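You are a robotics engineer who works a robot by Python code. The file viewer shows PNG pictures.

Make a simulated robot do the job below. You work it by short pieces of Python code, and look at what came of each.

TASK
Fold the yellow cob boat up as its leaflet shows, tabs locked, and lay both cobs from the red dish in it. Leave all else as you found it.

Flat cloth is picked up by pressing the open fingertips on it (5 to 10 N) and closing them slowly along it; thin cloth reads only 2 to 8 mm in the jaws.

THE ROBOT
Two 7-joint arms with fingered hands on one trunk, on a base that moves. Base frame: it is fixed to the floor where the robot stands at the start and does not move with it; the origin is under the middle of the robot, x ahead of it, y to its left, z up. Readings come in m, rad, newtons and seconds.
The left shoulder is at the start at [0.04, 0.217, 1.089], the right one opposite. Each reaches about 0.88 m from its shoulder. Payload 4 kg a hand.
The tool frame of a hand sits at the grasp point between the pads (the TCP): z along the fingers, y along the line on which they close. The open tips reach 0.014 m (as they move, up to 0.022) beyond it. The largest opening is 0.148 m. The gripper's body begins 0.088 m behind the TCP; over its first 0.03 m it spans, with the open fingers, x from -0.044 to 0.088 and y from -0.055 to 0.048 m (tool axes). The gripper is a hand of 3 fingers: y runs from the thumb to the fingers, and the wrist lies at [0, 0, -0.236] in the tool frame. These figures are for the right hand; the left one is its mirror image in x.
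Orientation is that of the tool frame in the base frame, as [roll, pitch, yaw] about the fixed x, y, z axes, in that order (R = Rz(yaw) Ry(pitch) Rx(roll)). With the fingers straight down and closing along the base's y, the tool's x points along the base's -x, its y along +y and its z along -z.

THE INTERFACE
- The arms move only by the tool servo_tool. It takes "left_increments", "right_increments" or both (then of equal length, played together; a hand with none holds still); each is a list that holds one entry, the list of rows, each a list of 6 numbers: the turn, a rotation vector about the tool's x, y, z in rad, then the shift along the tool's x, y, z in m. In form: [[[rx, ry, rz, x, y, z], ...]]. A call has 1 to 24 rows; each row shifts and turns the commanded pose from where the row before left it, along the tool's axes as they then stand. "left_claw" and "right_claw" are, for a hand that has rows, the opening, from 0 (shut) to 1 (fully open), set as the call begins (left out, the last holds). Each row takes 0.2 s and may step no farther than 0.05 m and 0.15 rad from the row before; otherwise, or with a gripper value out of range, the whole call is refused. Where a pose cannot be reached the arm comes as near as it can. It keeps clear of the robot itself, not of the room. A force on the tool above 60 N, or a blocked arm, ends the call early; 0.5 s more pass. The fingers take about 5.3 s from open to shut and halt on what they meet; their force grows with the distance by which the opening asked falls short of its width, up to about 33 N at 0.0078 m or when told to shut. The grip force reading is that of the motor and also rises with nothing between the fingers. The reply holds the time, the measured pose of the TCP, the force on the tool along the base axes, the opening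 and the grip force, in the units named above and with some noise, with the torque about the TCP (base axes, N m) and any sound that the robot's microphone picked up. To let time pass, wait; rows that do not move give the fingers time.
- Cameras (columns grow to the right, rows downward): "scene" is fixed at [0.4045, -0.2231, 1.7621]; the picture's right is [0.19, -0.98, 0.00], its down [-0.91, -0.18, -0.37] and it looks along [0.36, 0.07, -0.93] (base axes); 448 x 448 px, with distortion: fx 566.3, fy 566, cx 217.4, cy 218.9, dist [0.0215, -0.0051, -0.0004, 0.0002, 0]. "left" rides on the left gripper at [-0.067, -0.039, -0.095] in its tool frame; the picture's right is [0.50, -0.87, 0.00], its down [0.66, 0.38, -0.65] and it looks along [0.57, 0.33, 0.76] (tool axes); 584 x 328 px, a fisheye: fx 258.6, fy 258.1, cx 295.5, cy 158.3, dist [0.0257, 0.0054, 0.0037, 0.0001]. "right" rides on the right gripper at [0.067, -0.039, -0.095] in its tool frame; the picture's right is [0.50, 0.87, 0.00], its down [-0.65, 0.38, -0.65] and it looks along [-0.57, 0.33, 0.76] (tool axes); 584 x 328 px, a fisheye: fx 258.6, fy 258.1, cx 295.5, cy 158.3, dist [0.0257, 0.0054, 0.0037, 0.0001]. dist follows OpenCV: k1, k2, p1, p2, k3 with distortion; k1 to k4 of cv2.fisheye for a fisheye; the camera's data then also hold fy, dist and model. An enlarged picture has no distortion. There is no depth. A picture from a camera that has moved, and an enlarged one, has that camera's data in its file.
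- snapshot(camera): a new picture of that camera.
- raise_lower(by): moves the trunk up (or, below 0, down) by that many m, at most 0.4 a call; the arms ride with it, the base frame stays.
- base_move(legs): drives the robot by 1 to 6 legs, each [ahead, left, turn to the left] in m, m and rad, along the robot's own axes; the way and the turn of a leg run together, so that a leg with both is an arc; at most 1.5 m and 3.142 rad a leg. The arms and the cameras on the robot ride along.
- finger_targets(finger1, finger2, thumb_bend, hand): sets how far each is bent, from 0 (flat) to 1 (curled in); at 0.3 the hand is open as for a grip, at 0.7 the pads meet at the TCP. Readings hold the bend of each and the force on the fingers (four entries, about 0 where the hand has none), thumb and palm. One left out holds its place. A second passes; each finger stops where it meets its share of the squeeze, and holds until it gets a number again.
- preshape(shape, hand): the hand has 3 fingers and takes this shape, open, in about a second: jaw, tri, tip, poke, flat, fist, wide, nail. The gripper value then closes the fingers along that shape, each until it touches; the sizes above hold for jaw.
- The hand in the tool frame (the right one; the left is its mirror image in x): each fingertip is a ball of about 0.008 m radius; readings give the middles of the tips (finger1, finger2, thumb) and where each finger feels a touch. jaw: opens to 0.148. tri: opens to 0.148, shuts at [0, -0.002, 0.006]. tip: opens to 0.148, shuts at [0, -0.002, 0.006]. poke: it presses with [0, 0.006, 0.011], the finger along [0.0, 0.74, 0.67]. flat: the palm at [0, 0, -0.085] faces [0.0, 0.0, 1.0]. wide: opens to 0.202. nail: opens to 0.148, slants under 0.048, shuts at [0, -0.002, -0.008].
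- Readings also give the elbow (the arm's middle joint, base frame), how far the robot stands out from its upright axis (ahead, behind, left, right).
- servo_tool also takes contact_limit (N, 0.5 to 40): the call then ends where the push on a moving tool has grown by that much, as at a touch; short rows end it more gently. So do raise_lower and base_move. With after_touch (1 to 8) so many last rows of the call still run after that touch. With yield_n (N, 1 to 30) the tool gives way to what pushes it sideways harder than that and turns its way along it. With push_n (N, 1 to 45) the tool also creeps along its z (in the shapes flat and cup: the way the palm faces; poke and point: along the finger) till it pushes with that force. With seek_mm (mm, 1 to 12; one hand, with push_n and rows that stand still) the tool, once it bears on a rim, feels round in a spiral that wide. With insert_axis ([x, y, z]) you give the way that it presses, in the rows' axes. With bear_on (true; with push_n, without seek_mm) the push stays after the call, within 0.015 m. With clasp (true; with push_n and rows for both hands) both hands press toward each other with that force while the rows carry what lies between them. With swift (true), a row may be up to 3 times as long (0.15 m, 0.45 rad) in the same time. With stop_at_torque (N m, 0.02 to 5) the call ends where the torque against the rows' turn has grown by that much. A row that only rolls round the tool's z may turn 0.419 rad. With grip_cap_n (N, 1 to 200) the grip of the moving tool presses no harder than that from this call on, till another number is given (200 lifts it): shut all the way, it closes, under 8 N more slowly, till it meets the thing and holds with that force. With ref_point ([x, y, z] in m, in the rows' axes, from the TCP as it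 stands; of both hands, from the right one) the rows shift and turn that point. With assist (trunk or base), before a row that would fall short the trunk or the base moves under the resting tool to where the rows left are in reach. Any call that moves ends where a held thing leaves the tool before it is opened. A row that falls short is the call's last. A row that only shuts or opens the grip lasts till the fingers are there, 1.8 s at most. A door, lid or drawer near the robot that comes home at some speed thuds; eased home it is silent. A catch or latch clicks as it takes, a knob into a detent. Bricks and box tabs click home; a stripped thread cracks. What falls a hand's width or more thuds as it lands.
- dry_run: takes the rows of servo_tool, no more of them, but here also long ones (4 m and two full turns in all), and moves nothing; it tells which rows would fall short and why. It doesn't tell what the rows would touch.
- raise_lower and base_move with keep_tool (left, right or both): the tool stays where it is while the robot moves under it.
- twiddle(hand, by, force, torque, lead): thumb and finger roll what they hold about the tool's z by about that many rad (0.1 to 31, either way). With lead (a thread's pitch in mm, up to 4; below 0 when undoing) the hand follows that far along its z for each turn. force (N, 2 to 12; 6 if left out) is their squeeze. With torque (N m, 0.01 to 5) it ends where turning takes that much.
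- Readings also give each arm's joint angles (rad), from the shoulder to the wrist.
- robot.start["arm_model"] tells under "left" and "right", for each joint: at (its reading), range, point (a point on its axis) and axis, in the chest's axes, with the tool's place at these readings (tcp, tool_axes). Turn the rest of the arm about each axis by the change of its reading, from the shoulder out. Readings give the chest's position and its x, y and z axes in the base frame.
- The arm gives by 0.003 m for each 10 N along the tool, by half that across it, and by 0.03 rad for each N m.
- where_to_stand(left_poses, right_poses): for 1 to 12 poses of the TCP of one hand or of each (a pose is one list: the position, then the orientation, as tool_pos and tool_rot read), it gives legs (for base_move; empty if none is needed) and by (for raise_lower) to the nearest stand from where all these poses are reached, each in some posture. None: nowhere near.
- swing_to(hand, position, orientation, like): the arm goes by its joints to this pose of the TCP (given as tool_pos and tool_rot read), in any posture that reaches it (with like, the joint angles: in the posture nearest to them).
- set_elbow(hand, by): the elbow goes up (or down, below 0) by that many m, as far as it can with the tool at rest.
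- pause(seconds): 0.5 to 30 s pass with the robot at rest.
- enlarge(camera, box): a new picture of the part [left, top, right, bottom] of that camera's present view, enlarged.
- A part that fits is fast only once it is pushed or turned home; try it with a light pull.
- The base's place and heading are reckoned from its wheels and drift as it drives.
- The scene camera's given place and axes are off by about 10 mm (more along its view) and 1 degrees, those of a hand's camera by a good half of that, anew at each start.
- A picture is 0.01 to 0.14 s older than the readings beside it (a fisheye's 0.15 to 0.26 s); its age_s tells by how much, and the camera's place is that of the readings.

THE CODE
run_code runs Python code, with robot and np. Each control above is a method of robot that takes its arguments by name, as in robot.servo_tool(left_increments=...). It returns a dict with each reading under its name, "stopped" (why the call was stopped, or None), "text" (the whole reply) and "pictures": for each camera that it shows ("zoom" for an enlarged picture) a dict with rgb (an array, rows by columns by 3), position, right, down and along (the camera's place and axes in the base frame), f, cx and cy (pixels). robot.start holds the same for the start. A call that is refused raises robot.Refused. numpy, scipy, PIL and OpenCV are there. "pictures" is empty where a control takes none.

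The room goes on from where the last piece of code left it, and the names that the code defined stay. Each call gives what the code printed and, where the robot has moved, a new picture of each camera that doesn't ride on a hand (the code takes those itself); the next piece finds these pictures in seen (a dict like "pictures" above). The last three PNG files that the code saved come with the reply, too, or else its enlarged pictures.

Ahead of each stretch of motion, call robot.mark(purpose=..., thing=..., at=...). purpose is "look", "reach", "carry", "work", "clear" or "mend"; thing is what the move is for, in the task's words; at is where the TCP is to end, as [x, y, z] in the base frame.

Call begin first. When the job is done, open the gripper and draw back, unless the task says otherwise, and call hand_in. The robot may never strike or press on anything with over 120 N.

Request:
begin()

```text
The code runs in /workdir/runs/start0.
clock: 0.0
left_tool_pos: [0.4518, 0.0262, 1.0035]
left_tool_rot: [-3.142, -0.003, 3.14]
left_ft_force: [-0.2, 0.7, 0.0]
left_wrist_torque: [0.0, 0.01, -0.01]
left_grip_width: 0.1478
left_finger_force: 0.1
left_shape: jaw
left_bend: [0.3, 0.3, 0.3]
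left_finger forces: [0.0, 0.0, 0.0, 0.1, 0.0, 0.0]
left_fingertips: [[-0.071, 0.0403, 0.0055], [0.0714, 0.0405, 0.0056], [0.0, -0.0826, 0.0064]]
left_joint angles: [1.927, 0.3, -1.567, 1.7, -1.883, 2.0, -0.822]
left_elbow: [0.3731, 0.2941, 1.2122]
right_tool_pos: [0.3417, -0.4131, 0.9291]
right_tool_rot: [3.141, -0.001, -3.141]
right_ft_force: [0.8, -0.4, 0.3]
right_wrist_torque: [-0.01, -0.01, 0.0]
right_grip_width: 0.1478
right_finger_force: 0.0
right_shape: jaw
right_bend: [0.3, 0.3, 0.3]
right_finger forces: [0.0, 0.0, 0.0, 0.0, 0.0, 0.0]
right_fingertips: [[0.0713, 0.0401, 0.0059], [-0.0708, 0.0409, 0.0055], [-0.0002, -0.0813, 0.0062]]
right_joint angles: [-0.199, 2.066, 0.099, 2.159, -1.628, 1.435, 1.758]
right_elbow: [0.1031, -0.5372, 1.2584]
trunk travel left (down, up): [-0.258, 0.247]
robot x, y, heading: [0.0003, -0.0002, 0.007]
stands out: [0.546, 0.276, 0.35, 0.619]
chest position: [0.0044, -0.0023, 1.0874]
chest axes: [[1.0, 0.0, -0.0038], [0.0, 1.0, 0.0016], [0.0038, -0.0016, 1.0]]
at 0 s; pictures: scene
```

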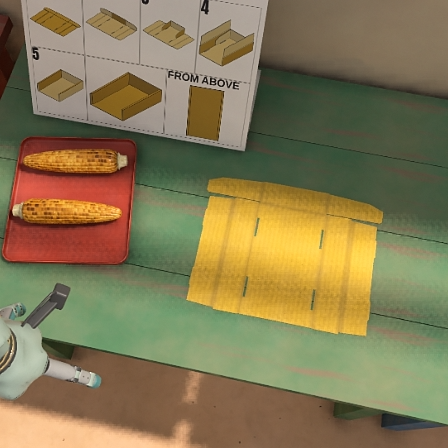

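```python
print(robot.start.keys())
for k,v in robot.start.items():
    if k not in ('pictures','text'): print(k,v)
from PIL import Image
def sv(p,name): Image.fromarray(np.asarray(p['rgb']).astype(np.uint8)).save(name)
r=robot.enlarge(camera='scene',box=[10,0,280,160]); sv(r['pictures']['zoom'],'a.png'); print({k:v for k,v in r['pictures']['zoom'].items() if k!='rgb'}, r['pictures']['zoom']['rgb'].shape)
r=robot.enlarge(camera='scene',box=[175,150,395,370]); sv(r['pictures']['zoom'],'b.png')
print({k:v for k,v in robot.start['pictures']['scene'].items() if k!='rgb'})
```

```text
dict_keys(['stopped', 'text', 'clock', 'left_tool_pos', 'left_tool_rot', 'left_ft_force', 'left_wrist_torque', 'left_grip_width', 'left_finger_force', 'left_shape', 'left_bend', 'left_finger forces', 'left_fingertips', 'left_joint angles', 'left_elbow', 'right_tool_pos', 'right_tool_rot', 'right_ft_force', 'right_wrist_torque', 'right_grip_width', 'right_finger_force', 'right_shape', 'right_bend', 'right_finger forces', 'right_fingertips', 'right_joint angles', 'right_elbow', 'trunk travel left (down, up)', 'robot x, y, heading', 'stands out', 'chest position', 'chest axes', 'pictures', 'arm_model'])
stopped None
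clock 0.0
left_tool_pos [0.4518, 0.0262, 1.0035]
left_tool_rot [-3.142, -0.003, 3.14]
left_ft_force [-0.2, 0.7, 0.0]
left_wrist_torque [0.0, 0.01, -0.01]
left_grip_width 0.1478
left_finger_force 0.1
left_shape jaw
left_bend [0.3, 0.3, 0.3]
left_finger forces [0.0, 0.0, 0.0, 0.1, 0.0, 0.0]
left_fingertips [[-0.071, 0.0403, 0.0055], [0.0714, 0.0405, 0.0056], [0.0, -0.0826, 0.0064]]
left_joint angles [1.927, 0.3, -1.567, 1.7, -1.883, 2.0, -0.822]
left_elbow [0.3731, 0.2941, 1.2122]
right_tool_pos [0.3417, -0.4131, 0.9291]
right_tool_rot [3.141, -0.001, -3.141]
right_ft_force [0.8, -0.4, 0.3]
right_wrist_torque [-0.01, -0.01, 0.0]
right_grip_width 0.1478
right_finger_force 0.0
right_shape jaw
right_bend [0.3, 0.3, 0.3]
right_finger forces [0.0, 0.0, 0.0, 0.0, 0.0, 0.0]
right_fingertips [[0.0713, 0.0401, 0.0059], [-0.0708, 0.0409, 0.0055], [-0.0002, -0.0813, 0.0062]]
right_joint angles [-0.199, 2.066, 0.099, 2.159, -1.628, 1.435, 1.758]
right_elbow [0.1031, -0.5372, 1.2584]
trunk travel left (down, up) [-0.258, 0.247]
robot x, y, heading [0.0003, -0.0002, 0.007]
stands out [0.546, 0.276, 0.35, 0.619]
chest position [0.0044, -0.0023, 1.0874]
chest axes [[1.0, 0.0, -0.0038], [0.0, 1.0, 0.0016], [0.0038, -0.0016, 1.0]]
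arm_model {'left': {'at': [1.92649, 0.30055, -1.56661, 1.69908, -1.88408, 2.00067, -0.82205], 'range': [[-1.15192, 2.96706], [-0.40143, 2.56563], [-2.56563, 2.56563], [0.03491, 2.51327], [-2.86234, 2.86234], [-2.86234, 2.86234], [-3.00197, 3.00197]], 'point': [[0.0359, 0.1482, 0.0007], [0.0359, 0.2183, 0.0006], [0.1339, 0.2508, 0.0374], [0.3708, 0.2979, 0.1264], [0.4126, 0.2155, 0.1427], [0.4426, 0.0295, 0.1551], [0.443, 0.0293, 0.1001]], 'axis': [[0.0, -1.0, 0.0016], [-0.3517, 0.0015, 0.9361], [-0.8942, -0.2965, -0.3355], [0.3529, -0.0055, -0.9357], [-0.1589, 0.9851, -0.0658], [0.586, 0.6358, 0.5024], [-0.0064, 0.0024, 1.0]], 'slides': [False, False, False, False, False, False, False], 'tcp': [0.4441, 0.0289, -0.0806], 'tool_axes': [[-1.0, -0.0003, -0.0064], [-0.0003, 1.0, -0.0024], [0.0064, -0.0024, -1.0]]}, 'right': {'at': [-0.19914, 2.06577, 0.09966, 2.1581, -1.62787, 1.43379, 1.75755], 'range': [[-1.15192, 2.96706], [-0.40143, 2.56563], [-2.56563, 2.56563], [0.03491, 2.51327], [-2.86234, 2.86234], [-2.86234, 2.86234], [-3.00197, 3.00197]], 'point': [[0.0359, -0.1446, 0.0012], [0.0359, -0.2148, 0.0013], [0.046, -0.3111, 0.0525], [0.0994, -0.5345, 0.1688], [0.1872, -0.5089, 0.1477], [0.3337, -0.4095, 0.0819], [0.3341, -0.4096, 0.0269]], 'axis': [[0.0, -1.0, 0.0016], [-0.981, 0.0003, 0.1941], [0.0922, -0.8792, 0.4674], [0.0725, 0.4741, 0.8775], [0.7756, 0.5264, -0.3485], [-0.1578, 0.85, -0.5026], [0.0064, -0.0017, -1.0]], 'slides': [False, False, False, False, False, False, False], 'tcp': [0.3352, -0.4099, -0.1538], 'tool_axes': [[-1.0, -0.0002, -0.0064], [-0.0002, 1.0, -0.0017], [0.0064, -0.0017, -1.0]]}}
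{'position': array([ 0.4045, -0.2231,  1.7621]), 'right': array([ 0.1886, -0.9821,  0.    ]), 'down': array([-0.9127, -0.1752, -0.369 ]), 'along': array([ 0.3624,  0.0696, -0.9294]), 'f': 941.9, 'cx': 343.8, 'cy': 384.3, 'age_s': 0.027} (448, 448, 3)
{'position': array([ 0.4045, -0.2231,  1.7621]), 'right': array([ 0.1886, -0.9821,  0.    ]), 'down': array([-0.9127, -0.1752, -0.369 ]), 'along': array([ 0.3624,  0.0696, -0.9294]), 'f': 566.3, 'cx': 217.4, 'cy': 218.9, 'fy': 566.0, 'dist': array([ 0.0215, -0.0051, -0.0004,  0.0002,  0.    ]), 'model': 'radial', 'age_s': 0.027}
at 0 s; pictures: a.png, b.png
```

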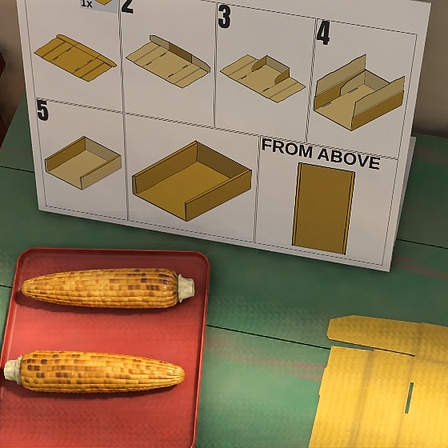

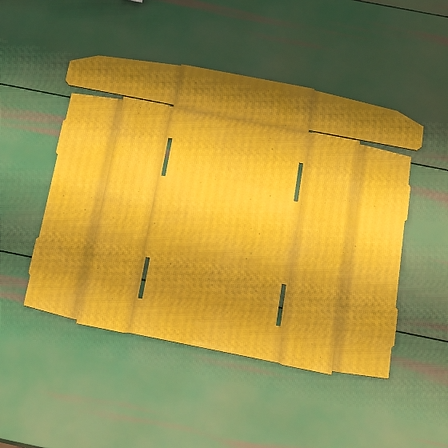

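```python
def zoom(cam,box):
    return robot.enlarge(camera=cam,box=box)['pictures']['zoom']
def tile(ps,name,cols=2,scale=1):
    ims=[Image.fromarray(np.asarray(p['rgb'] if isinstance(p,dict) else p).astype(np.uint8)) for p in ps]
    if scale!=1: ims=[i.resize((int(i.width*scale),int(i.height*scale)),Image.LANCZOS) for i in ims]
    w=max(i.width for i in ims);h=max(i.height for i in ims)
    rows=(len(ims)+cols-1)//cols
    o=Image.new('RGB',(w*cols,h*rows))
    for k,i in enumerate(ims): o.paste(i,((k%cols)*w,(k//cols)*h))
    o.save(name)
tile([zoom('scene',b) for b in ([20,0,90,60],[78,0,148,60],[135,0,205,70],[193,5,268,80])],'a.png',scale=1.3)
tile([zoom('scene',b) for b in ([22,45,97,120],[85,55,165,135],[163,68,243,148],[20,0,270,150])],'b.png',scale=1.3)
tile([robot.snapshot(camera=c)['pictures'][c] for c in ('left','right')],'c.png',cols=1,scale=1.6)
```

```text
at 0 s; pictures: a.png, b.png, c.png
```

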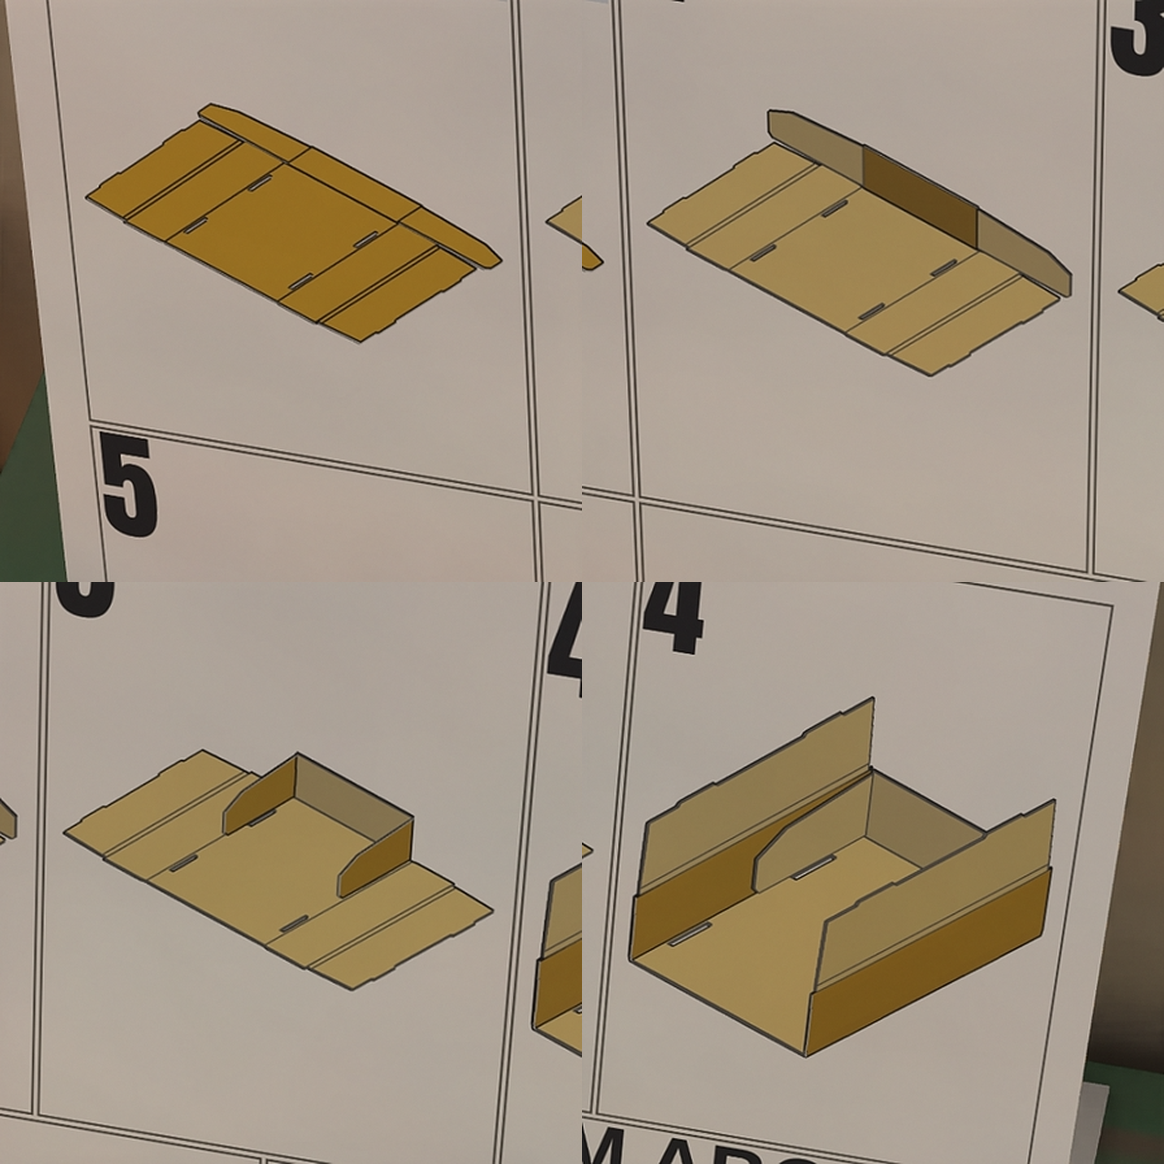

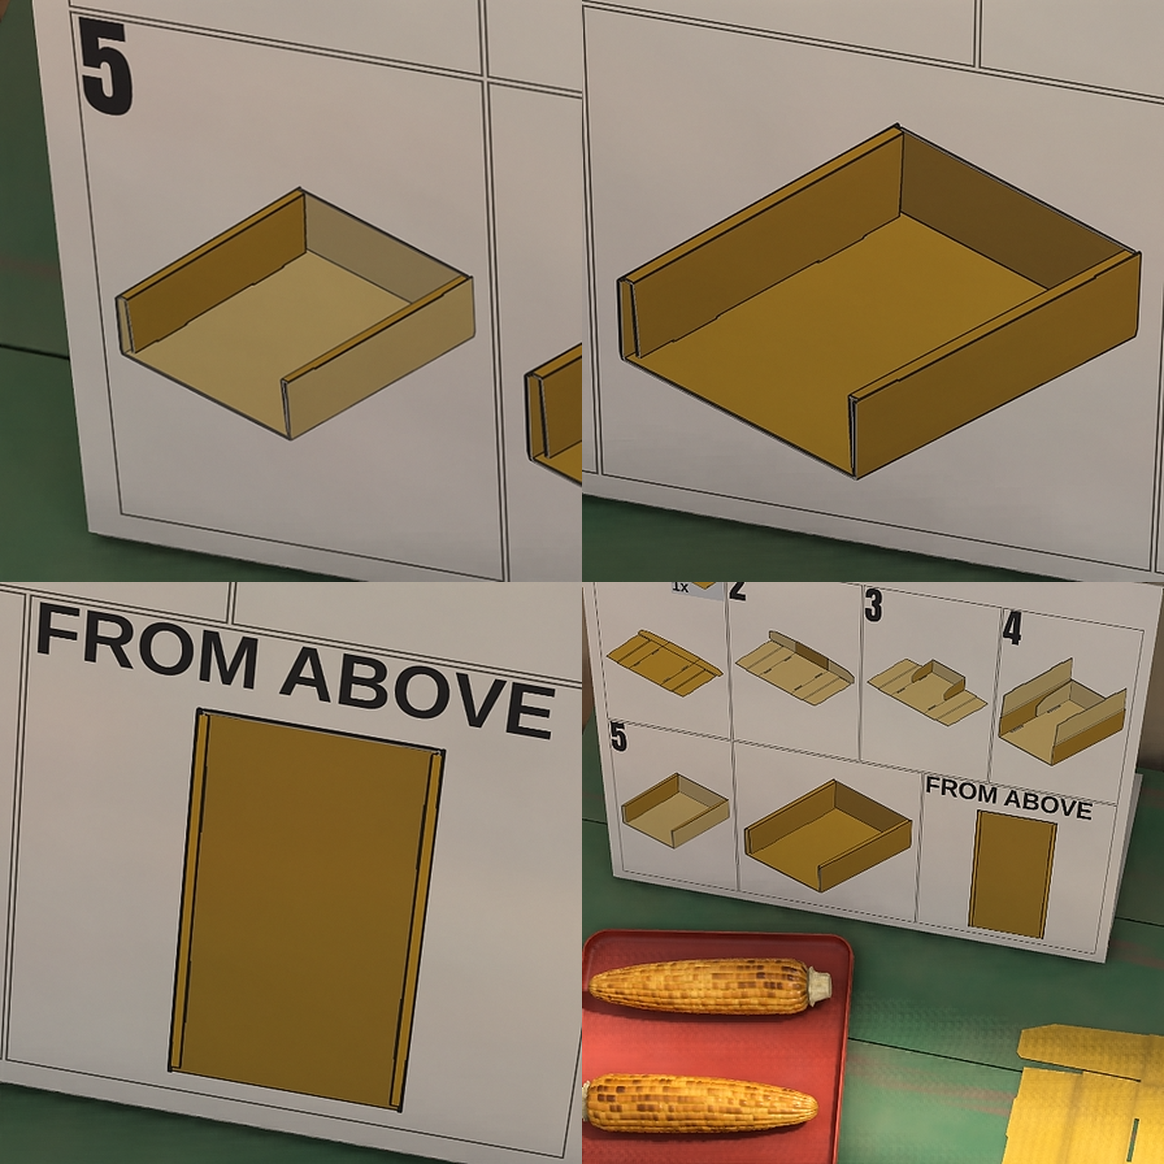

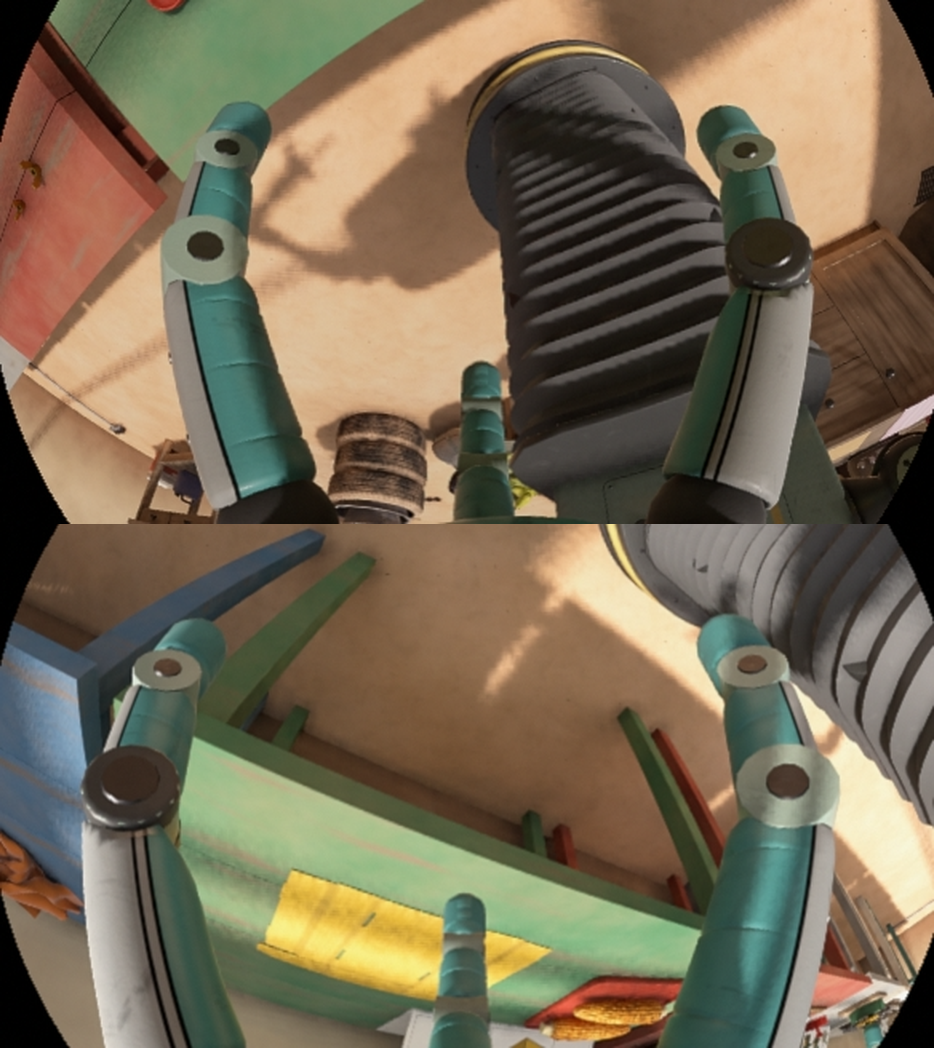

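```python
zs=[zoom('scene',b) for b in ([185,165,290,270],[285,175,390,280],[178,235,283,340],[278,240,383,345])]
tile(zs,'a.png',scale=1.5)
zr=[zoom('right',b) for b in ([150,195,270,315],[250,208,370,328])]
for z in zr: print({k:v for k,v in z.items() if k!='rgb'},z['rgb'].shape)
tile(zr,'b.png',scale=1.3)
```

```text
{'position': array([ 0.274 , -0.4535,  1.0252]), 'right': array([-0.5004,  0.8658,  0.0018]), 'down': array([0.6556, 0.3775, 0.654 ]), 'along': array([ 0.5655,  0.3284, -0.7565]), 'f': 928.7, 'cx': 670.4, 'cy': -133.4, 'age_s': 0.175} (584, 584, 3)
{'position': array([ 0.274 , -0.4535,  1.0252]), 'right': array([-0.5004,  0.8658,  0.0018]), 'down': array([0.6556, 0.3775, 0.654 ]), 'along': array([ 0.5655,  0.3284, -0.7565]), 'f': 993.5, 'cx': 223.7, 'cy': -194.0, 'age_s': 0.175} (584, 584, 3)
at 0 s; pictures: a.png, b.png
```

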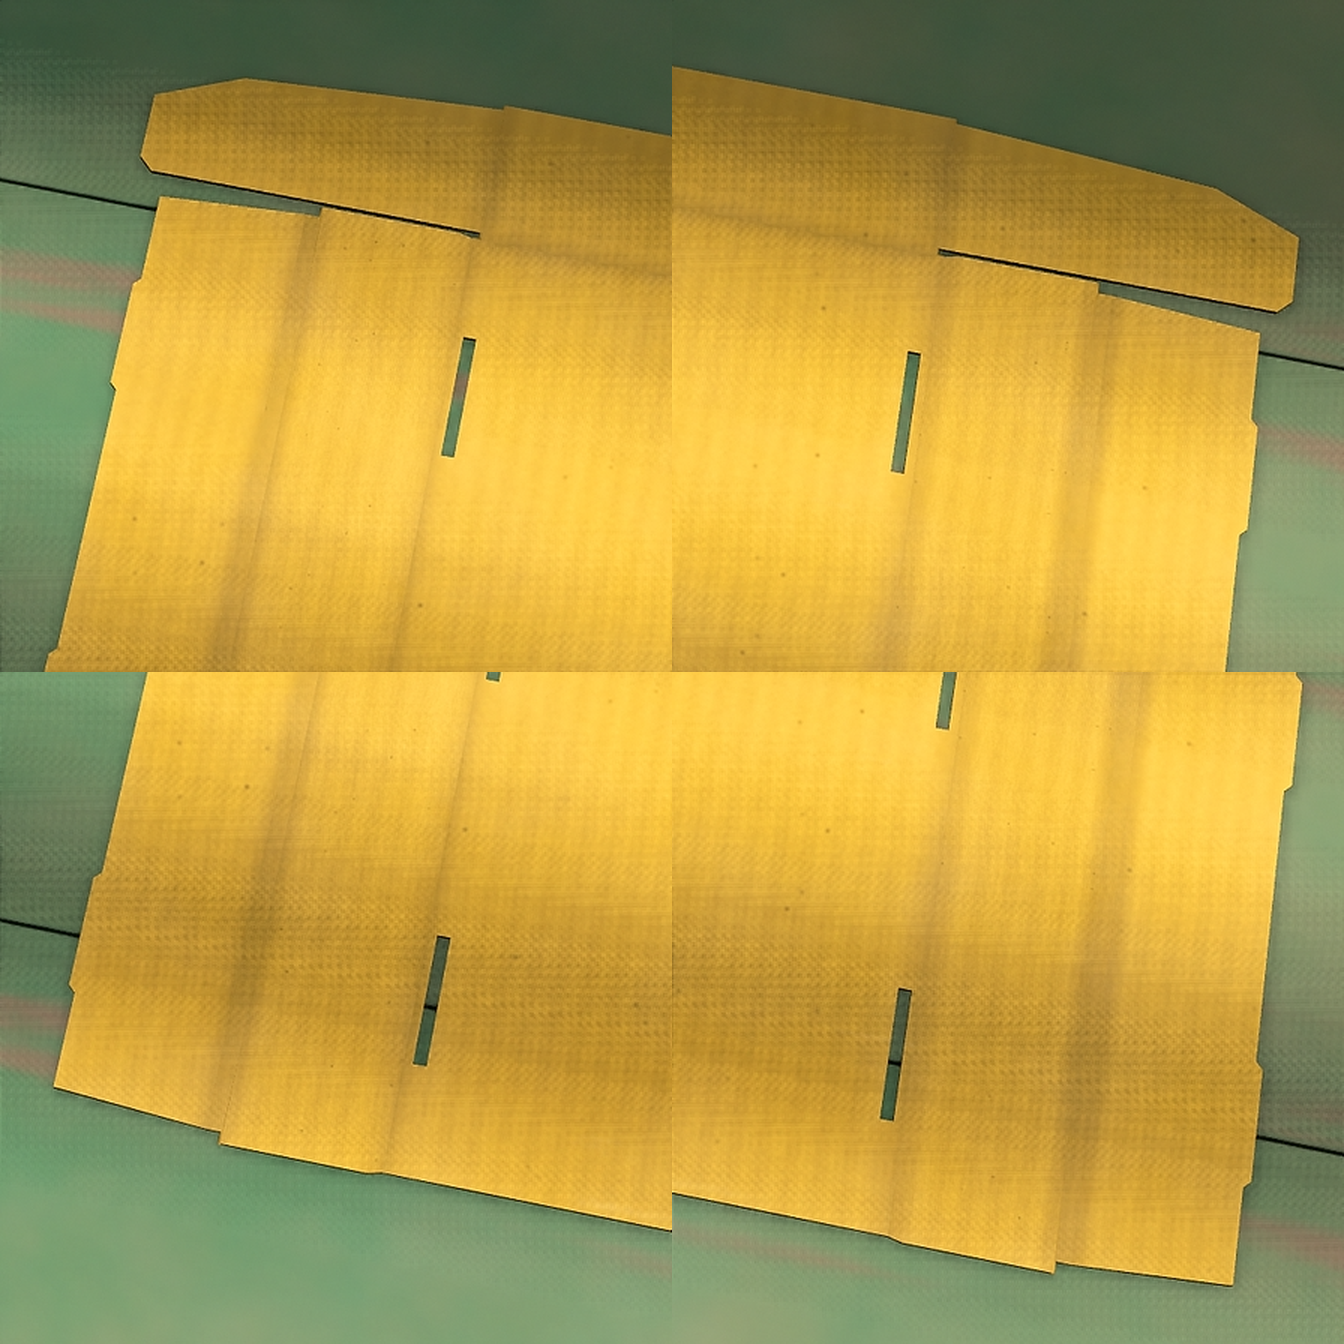

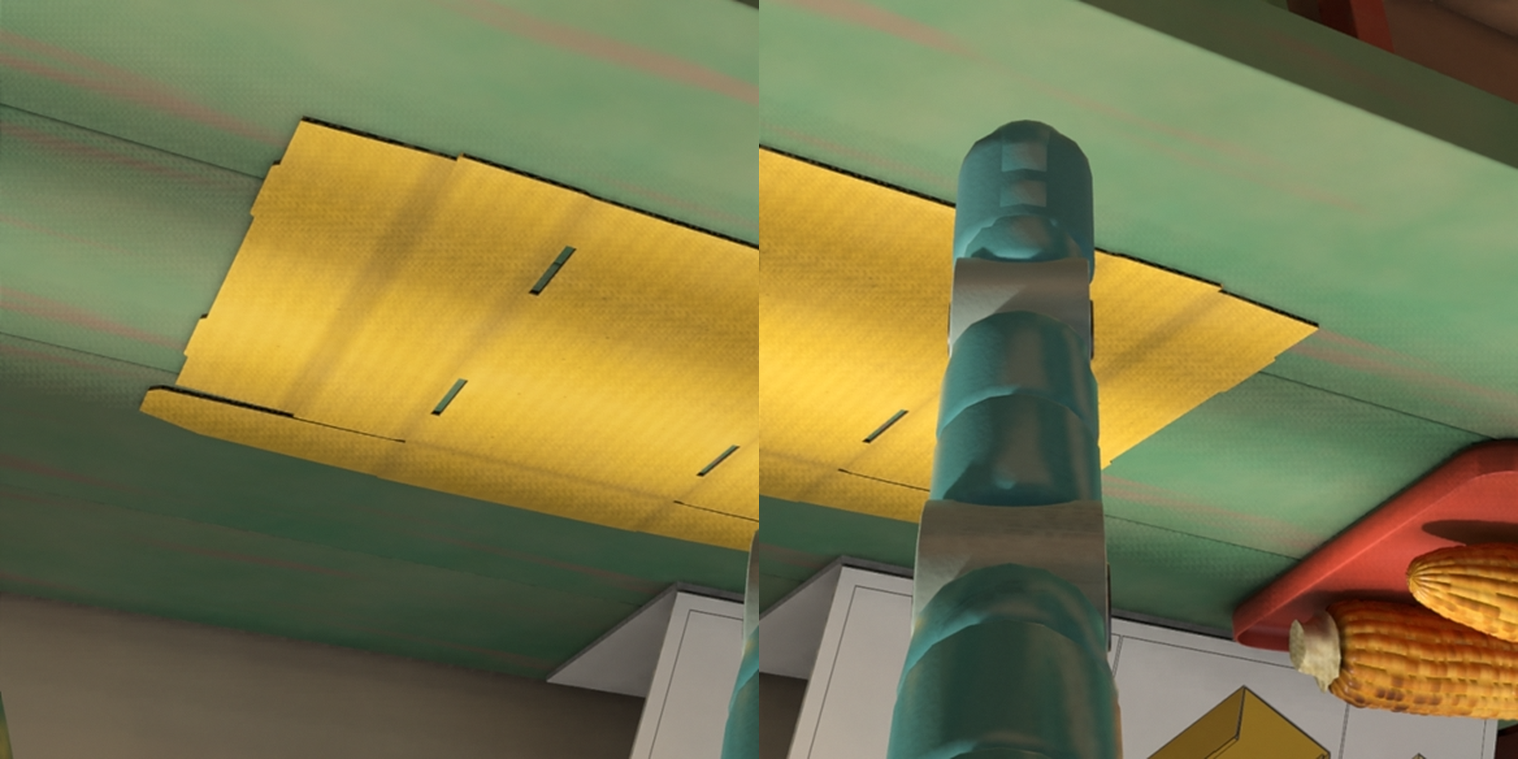

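```python
np.set_printoptions(precision=4,suppress=True,linewidth=160)
def ray(p,u,v):
    d=p['along']+p['right']*(u-p['cx'])/p['f']+p['down']*(v-p['cy'])/p['f']
    return np.array(p['position']),d/np.linalg.norm(d)
def tri(rs):
    A=np.zeros((3,3));b=np.zeros(3)
    for o,d in rs:
        M=np.eye(3)-np.outer(d,d);A+=M;b+=M@o
    x=np.linalg.solve(A,b)
    return x,[float(np.linalg.norm(np.cross(x-o,d))) for o,d in rs]
def onz(r,z):
    o,d=r; return o+d*(z-o[2])/d[2]
def tray(ps,U,V,scale,cols=2):
    w=int(ps[0]['rgb'].shape[1]*scale);h=int(ps[0]['rgb'].shape[0]*scale)
    k=int(V//h)*cols+int(U//w)
    return ray(ps[k],(U%w+.5)/scale-.5,(V%h+.5)/scale-.5)
S=lambda U,V: tray(zs,U,V,1.5)
Rr=lambda U,V: tray(zr,U,V,1.3)
pairs={'near right corner':((1233,1285),(302,121)),'near right roll':((1054,1272),(463,157)),'near left corner':((54,1086),(1318,326)),'near left roll':((219,1143),(1221,287)),
'slot RN near':((887,1120),(571,248)),'slot RN far':((905,989),(534,294)),'slot RF near':((898,473),(463,380)),'slot RF far':((914,352),(436,415)),'slot LF near':((448,457),(735,447)),'slot LF far':((469,338),(700,476)),
'far right corner':((1259,333),(177,385)),'cutR':((939,252),(404,441)),'cutL':((480,236),(675,502))}
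for k,(a,b) in pairs.items(): print(k,*tri([S(*a),Rr(*b)]))
```

```text
near right corner [ 0.618  -0.4422  0.8087] [0.007364113472155024, 0.007364113472155052]
near right roll [ 0.6134 -0.3953  0.8078] [0.006928160508765278, 0.006928160508765176]
near left corner [ 0.6244 -0.1315  0.8072] [0.005793651073086693, 0.005793651073086772]
near left roll [ 0.6177 -0.1786  0.8071] [0.006248575595248982, 0.006248575595249106]
slot RN near [ 0.6458 -0.3472  0.8083] [0.007342415442990729, 0.0073424154429906924]
slot RN far [ 0.6821 -0.3474  0.808 ] [0.007255323937707112, 0.007255323937707263]
slot RF near [ 0.7571 -0.3487  0.8091] [0.007683970254187585, 0.007683970254187626]
slot RF far [ 0.7935 -0.3486  0.8089] [0.007521321636390771, 0.0075213216363907405]
slot LF near [ 0.7595 -0.2306  0.8094] [0.007469285507969582, 0.00746928550796945]
slot LF far [ 0.7959 -0.2304  0.8089] [0.007201936992944853, 0.007201936992944931]
far right corner [ 0.8163 -0.4438  0.8095] [0.007778724641248648, 0.007778724641248797]
cutR [ 0.8252 -0.3524  0.8085] [0.007912513170137567, 0.00791251317013748]
cutL [ 0.8273 -0.2284  0.8093] [0.007165460994966792, 0.007165460994966802]
at 0 s; pictures: none, as the robot has not moved
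```

```python
pts={'NL':(54,1086),'NLroll':(219,1143),'NLbase':(378,1172),'NRbase':(895,1238),'NRroll':(1054,1272),'NR':(1233,1285),
'FL':(160,197),'FLroll':(322,208),'cutL':(480,236),'cutR':(939,252),'FRroll':(1098,282),'FR':(1259,333),
'earL a':(152,171),'earL b':(140,156),'earL c':(154,95),'earL d':(245,78),'endL':(505,106),'endR':(956,119),'earR d':(1216,188),'earR c':(1299,238),'earR b':(1293,301),'earR a':(1277,312),
'tabL1':(133,284),'tabL1b':(110,383),'tabL2':(94,879),'tabL2b':(69,985),'tabR1':(1257,428),'tabR1b':(1247,530),'tabR2':(1263,1071),'tabR2b':(1251,1182),
'sLF o':(463,337),'sLF i':(476,339),'sLFn o':(441,455),'sLFn i':(454,457),'sRF i':(907,351),'sRF o':(921,353),'sLN o':(413,1064),'sLN i':(427,1066),'sRN i':(880,1119),'sRN o':(894,1121),
'rollR a':(1098,295),'rollR b':(1118,298),'rollL a':(305,216),'baseFR':(955,257),'baseFL':(465,236)}
P0={k:onz(S(*v),0.808) for k,v in pts.items()}
c=(P0['cutL']+P0['cutR'])/2
ey=P0['NL']-P0['NR']+P0['FL']-P0['FR'];ey/=np.linalg.norm(ey);ex=np.cross(ey,[0,0,1])
print(c,ex,ey)
for k,v in P0.items(): print(k,v, np.round([(v-c)@ex*1000,(v-c)@ey*1000],1))
sc=robot.start['pictures']['scene']
for n,uv in {'table edge a':(100,353),'table edge b':(440,426),'table far':(300,73),'table far b':(440,104),'leaf R':(246,151),'leaf L':(33,114),'dish NR':(128,265),'dish FR':(137,140),'dish NL':(2,260)}.items(): print(n,onz(ray(sc,*uv),0.807))
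```

```text
[ 0.8235 -0.2834  0.808 ] [ 0.9999 -0.0121  0.    ] [0.0121 0.9999 0.    ]
NL [ 0.6201 -0.1275  0.808 ] [-205.3  153.4]
NLroll [ 0.6133 -0.1739  0.808 ] [-211.5  106.9]
NLbase [ 0.6136 -0.2169  0.808 ] [-210.7   63.9]
NRbase [ 0.612  -0.3464  0.808 ] [-210.7  -65.6]
NRroll [ 0.611  -0.3885  0.808 ] [-211.2 -107.7]
NR [ 0.6165 -0.4349  0.808 ] [-205.2 -154. ]
FL [ 0.819  -0.1296  0.808 ] [ -6.4 153.7]
FLroll [ 0.8244 -0.176   0.808 ] [ -0.4 107.4]
cutL [ 0.8243 -0.2221  0.808 ] [ 0.1 61.4]
cutR [ 0.8227 -0.3448  0.808 ] [ -0.1 -61.4]
FRroll [ 0.8221 -0.3901  0.808 ] [  -0.1 -106.7]
FR [ 0.8152 -0.4362  0.808 ] [  -6.5 -152.9]
earL a [ 0.8266 -0.1257  0.808 ] [  1.2 157.7]
earL b [ 0.8306 -0.1214  0.808 ] [  5.2 162.1]
earL c [ 0.8506 -0.1216  0.808 ] [ 25.1 162.1]
earL d [ 0.8609 -0.1466  0.808 ] [ 35.8 137.2]
endL [ 0.8663 -0.2226  0.808 ] [42.1 61.4]
endR [ 0.8648 -0.3447  0.808 ] [ 42.1 -60.7]
earR d [ 0.8573 -0.4203  0.808 ] [  35.5 -136.4]
earR c [ 0.8463 -0.4449  0.808 ] [  24.8 -161.2]
earR b [ 0.8267 -0.4448  0.808 ] [   5.1 -161.3]
earR a [ 0.8225 -0.4406  0.808 ] [   0.9 -157.2]
tabL1 [ 0.7909 -0.1273  0.808 ] [-34.5 155.7]
tabL1b [ 0.7601 -0.1268  0.808 ] [-65.3 155.8]
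tabL2 [ 0.6787 -0.1262  0.808 ] [-146.7  155.4]
tabL2b [ 0.6481 -0.1257  0.808 ] [-177.3  155.6]
tabR1 [ 0.7867 -0.4381  0.808 ] [ -34.9 -155.1]
tabR1b [ 0.7564 -0.438   0.808 ] [ -65.3 -155.4]
tabR2 [ 0.675  -0.4375  0.808 ] [-146.7 -155.8]
tabR2b [ 0.6445 -0.4371  0.808 ] [-177.1 -155.8]
sLF o [ 0.7926 -0.2223  0.808 ] [-31.6  60.7]
sLF i [ 0.7927 -0.2261  0.808 ] [-31.5  57. ]
sLFn o [ 0.7564 -0.2221  0.808 ] [-67.9  60.5]
sLFn i [ 0.7565 -0.2258  0.808 ] [-67.7  56.8]
sRF i [ 0.7911 -0.3395  0.808 ] [-31.7 -56.5]
sRF o [ 0.7913 -0.3434  0.808 ] [-31.5 -60.4]
sLN o [ 0.6442 -0.221   0.808 ] [-180.1   60.2]
sLN i [ 0.6444 -0.2248  0.808 ] [-179.8   56.5]
sRN i [ 0.6427 -0.3385  0.808 ] [-180.1  -57.3]
sRN o [ 0.6429 -0.3422  0.808 ] [-179.9  -61. ]
rollR a [ 0.8181 -0.3905  0.808 ] [  -4.1 -107.1]
rollR b [ 0.8183 -0.3961  0.808 ] [  -3.9 -112.8]
rollL a [ 0.821  -0.1717  0.808 ] [ -3.9 111.7]
baseFR [ 0.822  -0.3494  0.808 ] [ -0.7 -66. ]
baseFL [ 0.8235 -0.2178  0.808 ] [-0.8 65.6]
table edge a [ 0.5052 -0.0054  0.807 ]
table edge b [ 0.4967 -0.5646  0.807 ]
table far [ 1.12   -0.2557  0.807 ]
table far b [ 1.0994 -0.5371  0.807 ]
leaf R [ 0.9239 -0.1789  0.807 ]
leaf L [0.9259 0.2448 0.807 ]
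dish NR [ 0.6617 -0.0137  0.807 ]
dish FR [0.9079 0.0308 0.807 ]
dish NL [0.6287 0.2069 0.807 ]
at 0 s; pictures: none, as the robot has not moved
```

```python
zz=[zoom('right',b) for b in ([60,45,160,145],[420,45,520,145],[300,0,584,284],[60,0,340,280])]
tile(zz,'a.png',scale=1.0)
z2=[zoom('scene',b) for b in ([0,275,130,405],[310,350,448,448])]
tile(z2,'b.png',scale=1.3)
print(robot.where_to_stand(left_poses=[[0.72,-0.28,0.82,np.pi,0,np.pi],[0.87,-0.12,0.82,np.pi,0,np.pi],[0.86,0.13,0.84,np.pi,0,np.pi]],right_poses=[[0.9,-0.28,0.82,np.pi,0,np.pi],[0.72,-0.47,0.82,np.pi,0,np.pi]])['text'])
```

```text
legs: [[0.375, -0.15, 0.0]]
by: -0.2
at 0 s; pictures: scene, a.png, b.png
```

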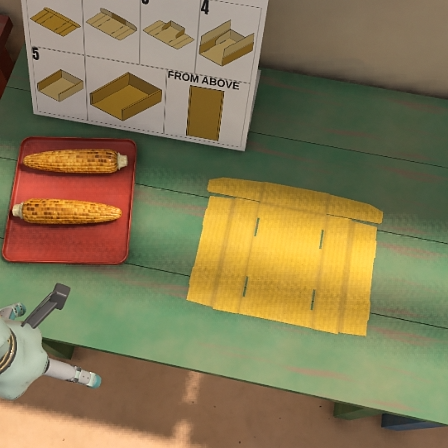

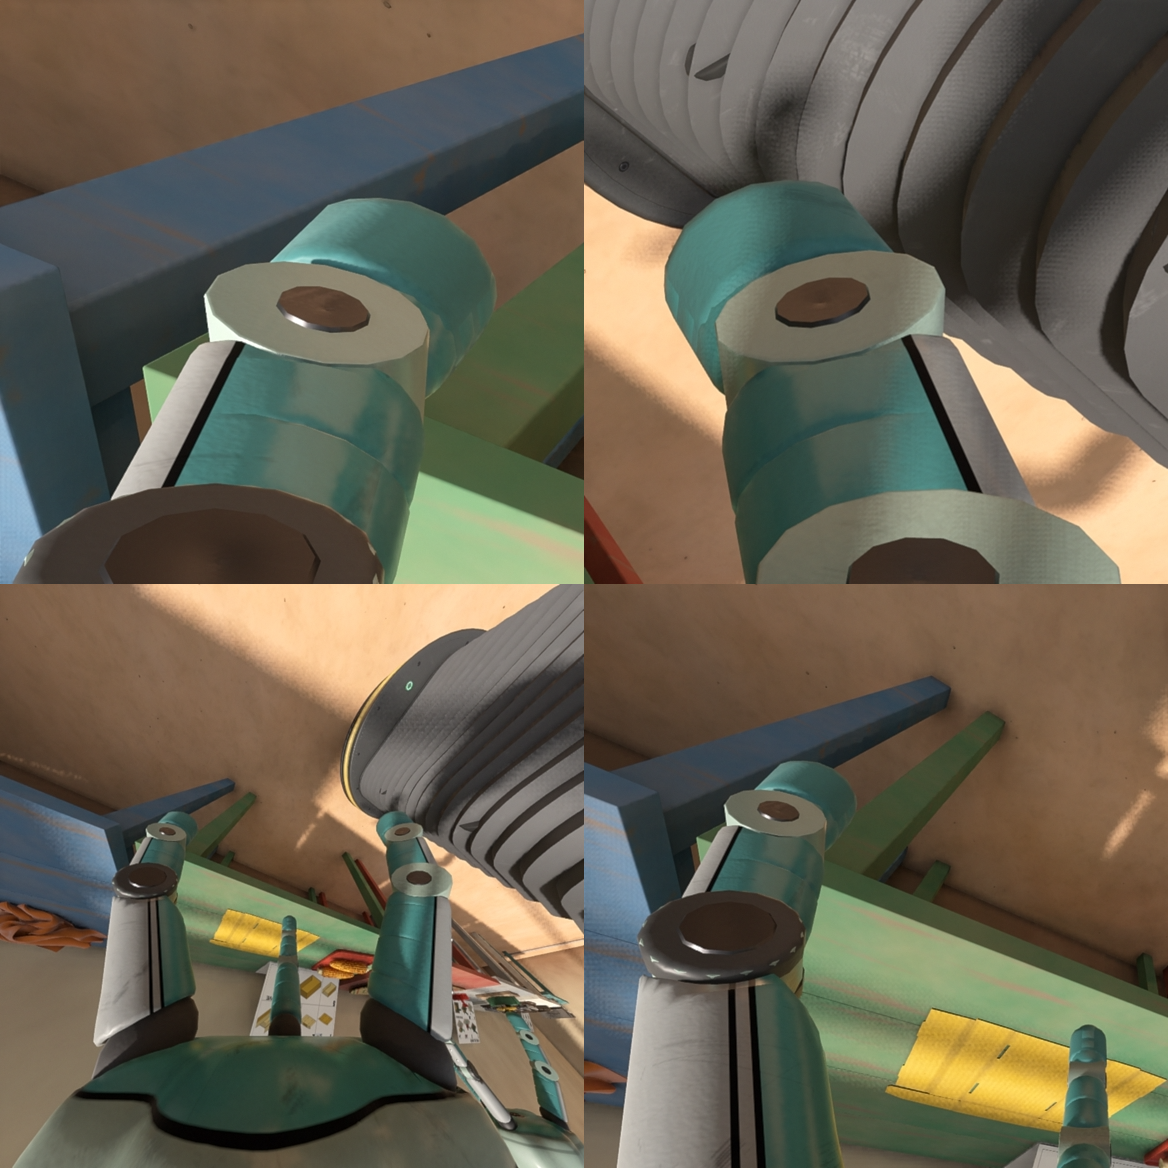

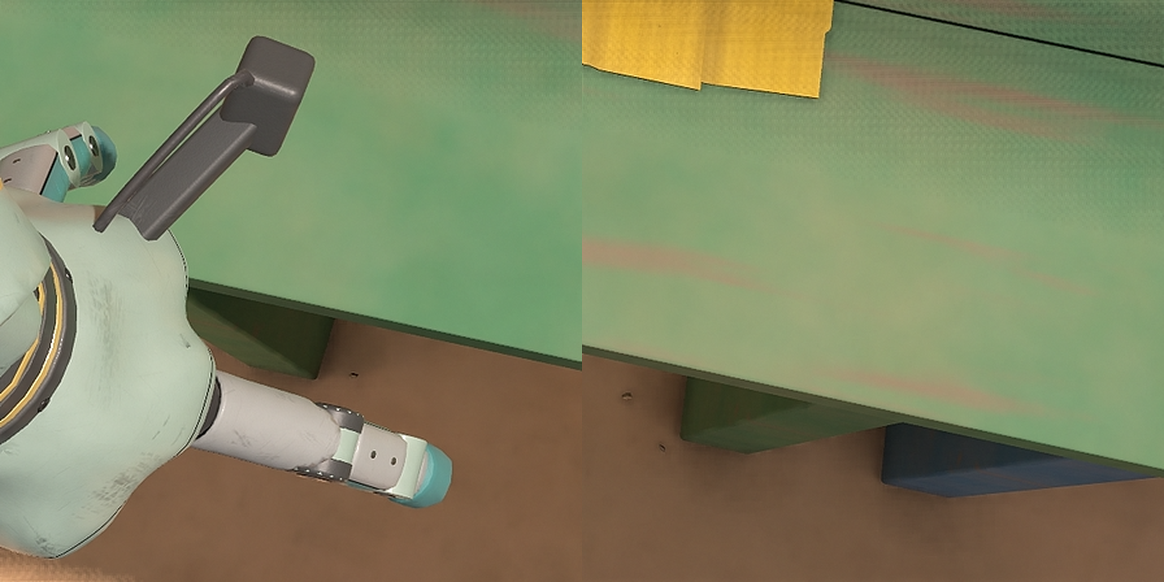

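```python
import cv2
from scipy.spatial.transform import Rotation as Rot
from PIL import ImageDraw
def proj(p,X):
    X=np.atleast_2d(X)-p['position']
    c=np.stack([X@p['right'],X@p['down'],X@p['along']],1)
    if p.get('model')=='radial':
        k=p['dist'];x=c[:,0]/c[:,2];y=c[:,1]/c[:,2];r2=x*x+y*y;g=1+k[0]*r2+k[1]*r2*r2
        return np.stack([p['cx']+p['f']*(x*g+2*k[2]*x*y+k[3]*(r2+2*x*x)),p['cy']+p['fy']*(y*g+k[2]*(r2+2*y*y)+2*k[3]*x*y)],1)
    if 'dist' in p:
        k=p['dist'];r=np.hypot(c[:,0],c[:,1]);t=np.arctan2(r,c[:,2]);td=t*(1+k[0]*t**2+k[1]*t**4+k[2]*t**6+k[3]*t**8)
        return np.stack([p['cx']+p['f']*td*c[:,0]/r,p['cy']+p['fy']*td*c[:,1]/r],1)
    return np.stack([p['cx']+p['f']*c[:,0]/c[:,2],p['cy']+p['f']*c[:,1]/c[:,2]],1)
def snap(c): return robot.snapshot(camera=c)['pictures'][c]
for n,uv in {'leg R':(334,416),'leg L':(72,359)}.items(): print(n,onz(ray(sc,*uv),0))
ims=[]
for cam in ('left','right'):
    p=snap(cam); s=2
    im=Image.fromarray(p['rgb']).resize((584*s,328*s),Image.LANCZOS);d=ImageDraw.Draw(im)
    a=np.linspace(0,2*np.pi,80)
    for z in (0.15,0.5,0.79):
        for rr,col in ((0.1,'red'),(0.15,'yellow'),(0.2,'cyan')):
            uv=proj(p,np.stack([rr*np.cos(a),rr*np.sin(a),a*0+z],1))*s
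            d.line([tuple(x) for x in uv],fill=col)
    ims.append(np.array(im))
tile(ims,'a.png',cols=1)
```

```text
leg R [ 0.5437 -0.5456  0.    ]
leg L [0.5567 0.2576 0.    ]
at 0 s; pictures: a.png
```

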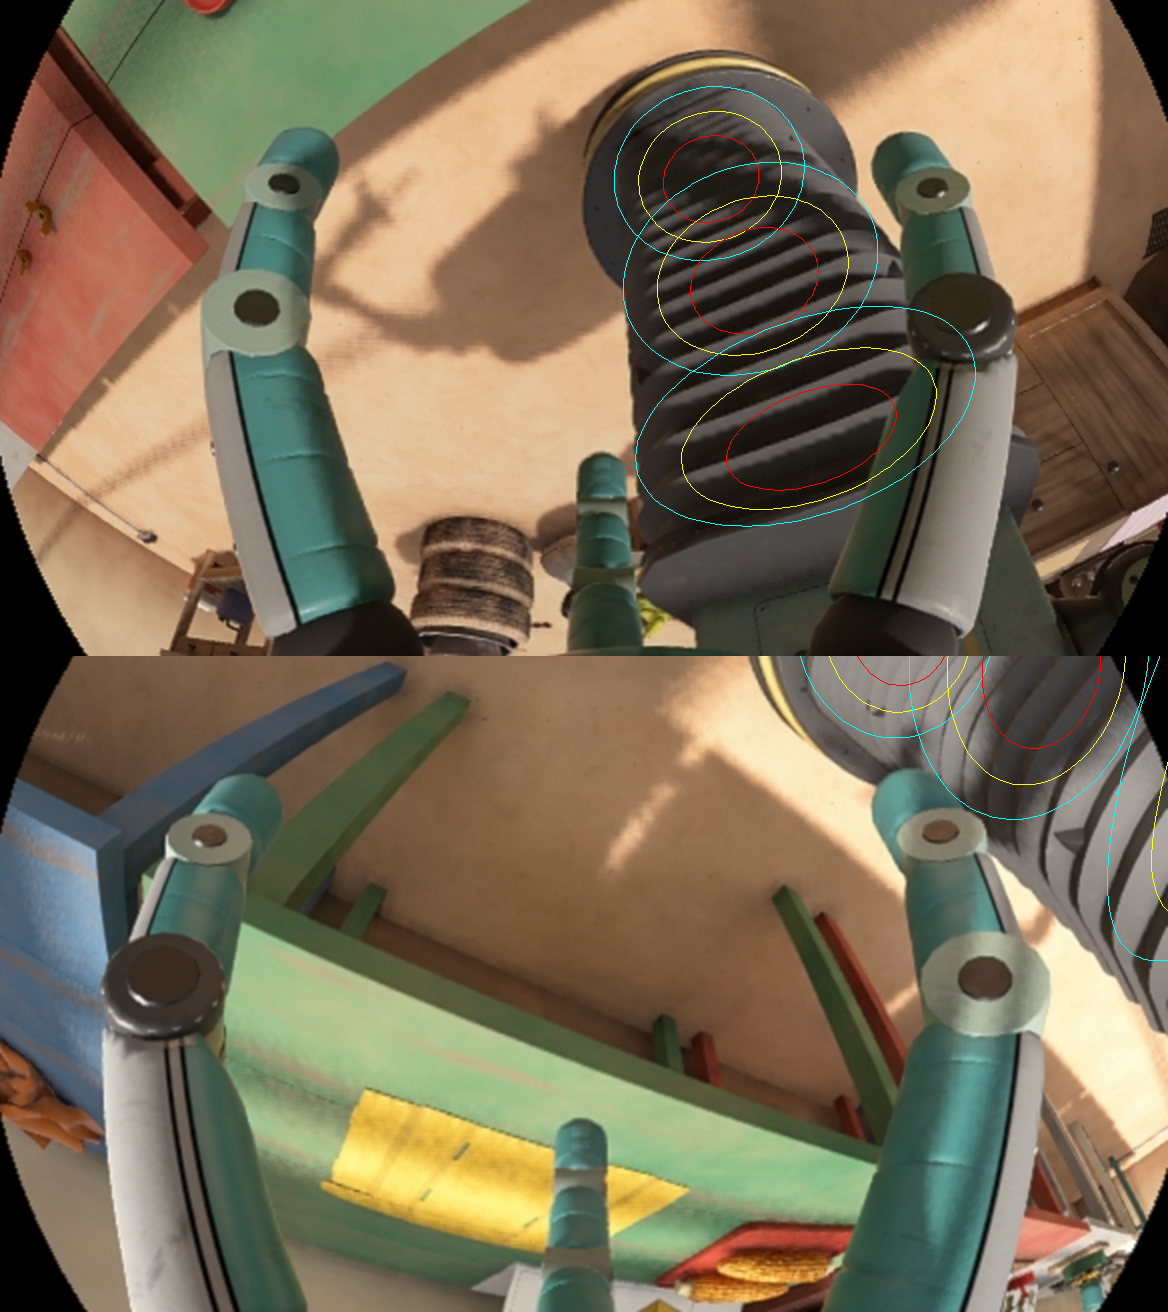

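```python
zz=[zoom('right',b) for b in ([0,50,150,200],[0,150,150,300])]
tile(zz,'a.png',scale=1.0)
print('blue leg floor',onz(tray(z2,882,483,1.3),0),onz(tray(z2,948,497,1.3),0),'green',onz(tray(z2,680,438,1.3),0),onz(tray(z2,748,453,1.3),0))
AM=robot.start['arm_model']
def Rv(v): return Rot.from_rotvec(v).as_matrix()
def fk(h,q,full=False):
    m=AM[h];R=np.eye(3);t=np.zeros(3);ps=[];ax=[]
    for i in range(7):
        a=np.array(m['axis'][i]);a/=np.linalg.norm(a);p=np.array(m['point'][i])
        ps.append(R@p+t);ax.append(R@a)
        Ri=Rv(a*(q[i]-m['at'][i]));ti=p-Ri@p
        t=R@ti+t;R=R@Ri
    P=R@np.array(m['tcp'])+t;Q=R@np.array(m['tool_axes']).T
    return (P,Q,np.array(ps),np.array(ax)) if full else (P,Q)
for e in (0.035,0.3,0.6,1.0,1.5,2.0,2.51):
    q=list(AM['left']['at']);q[3]=e
    P,Q,ps,ax=fk('left',q,True);print(e,np.linalg.norm(ps[5]-ps[1]))
```

```text
blue leg floor [ 0.5402 -0.6819  0.    ] [ 0.5397 -0.7273 -0.    ] green [ 0.5431 -0.5418  0.    ] [ 0.5422 -0.5892  0.    ]
0.035 0.643914986782187
0.3 0.6448502591790327
0.6 0.6325251178170544
1.0 0.5945341700487519
1.5 0.5148648480470148
2.0 0.404704914811565
2.51 0.26993992820128
at 0 s; pictures: a.png
```

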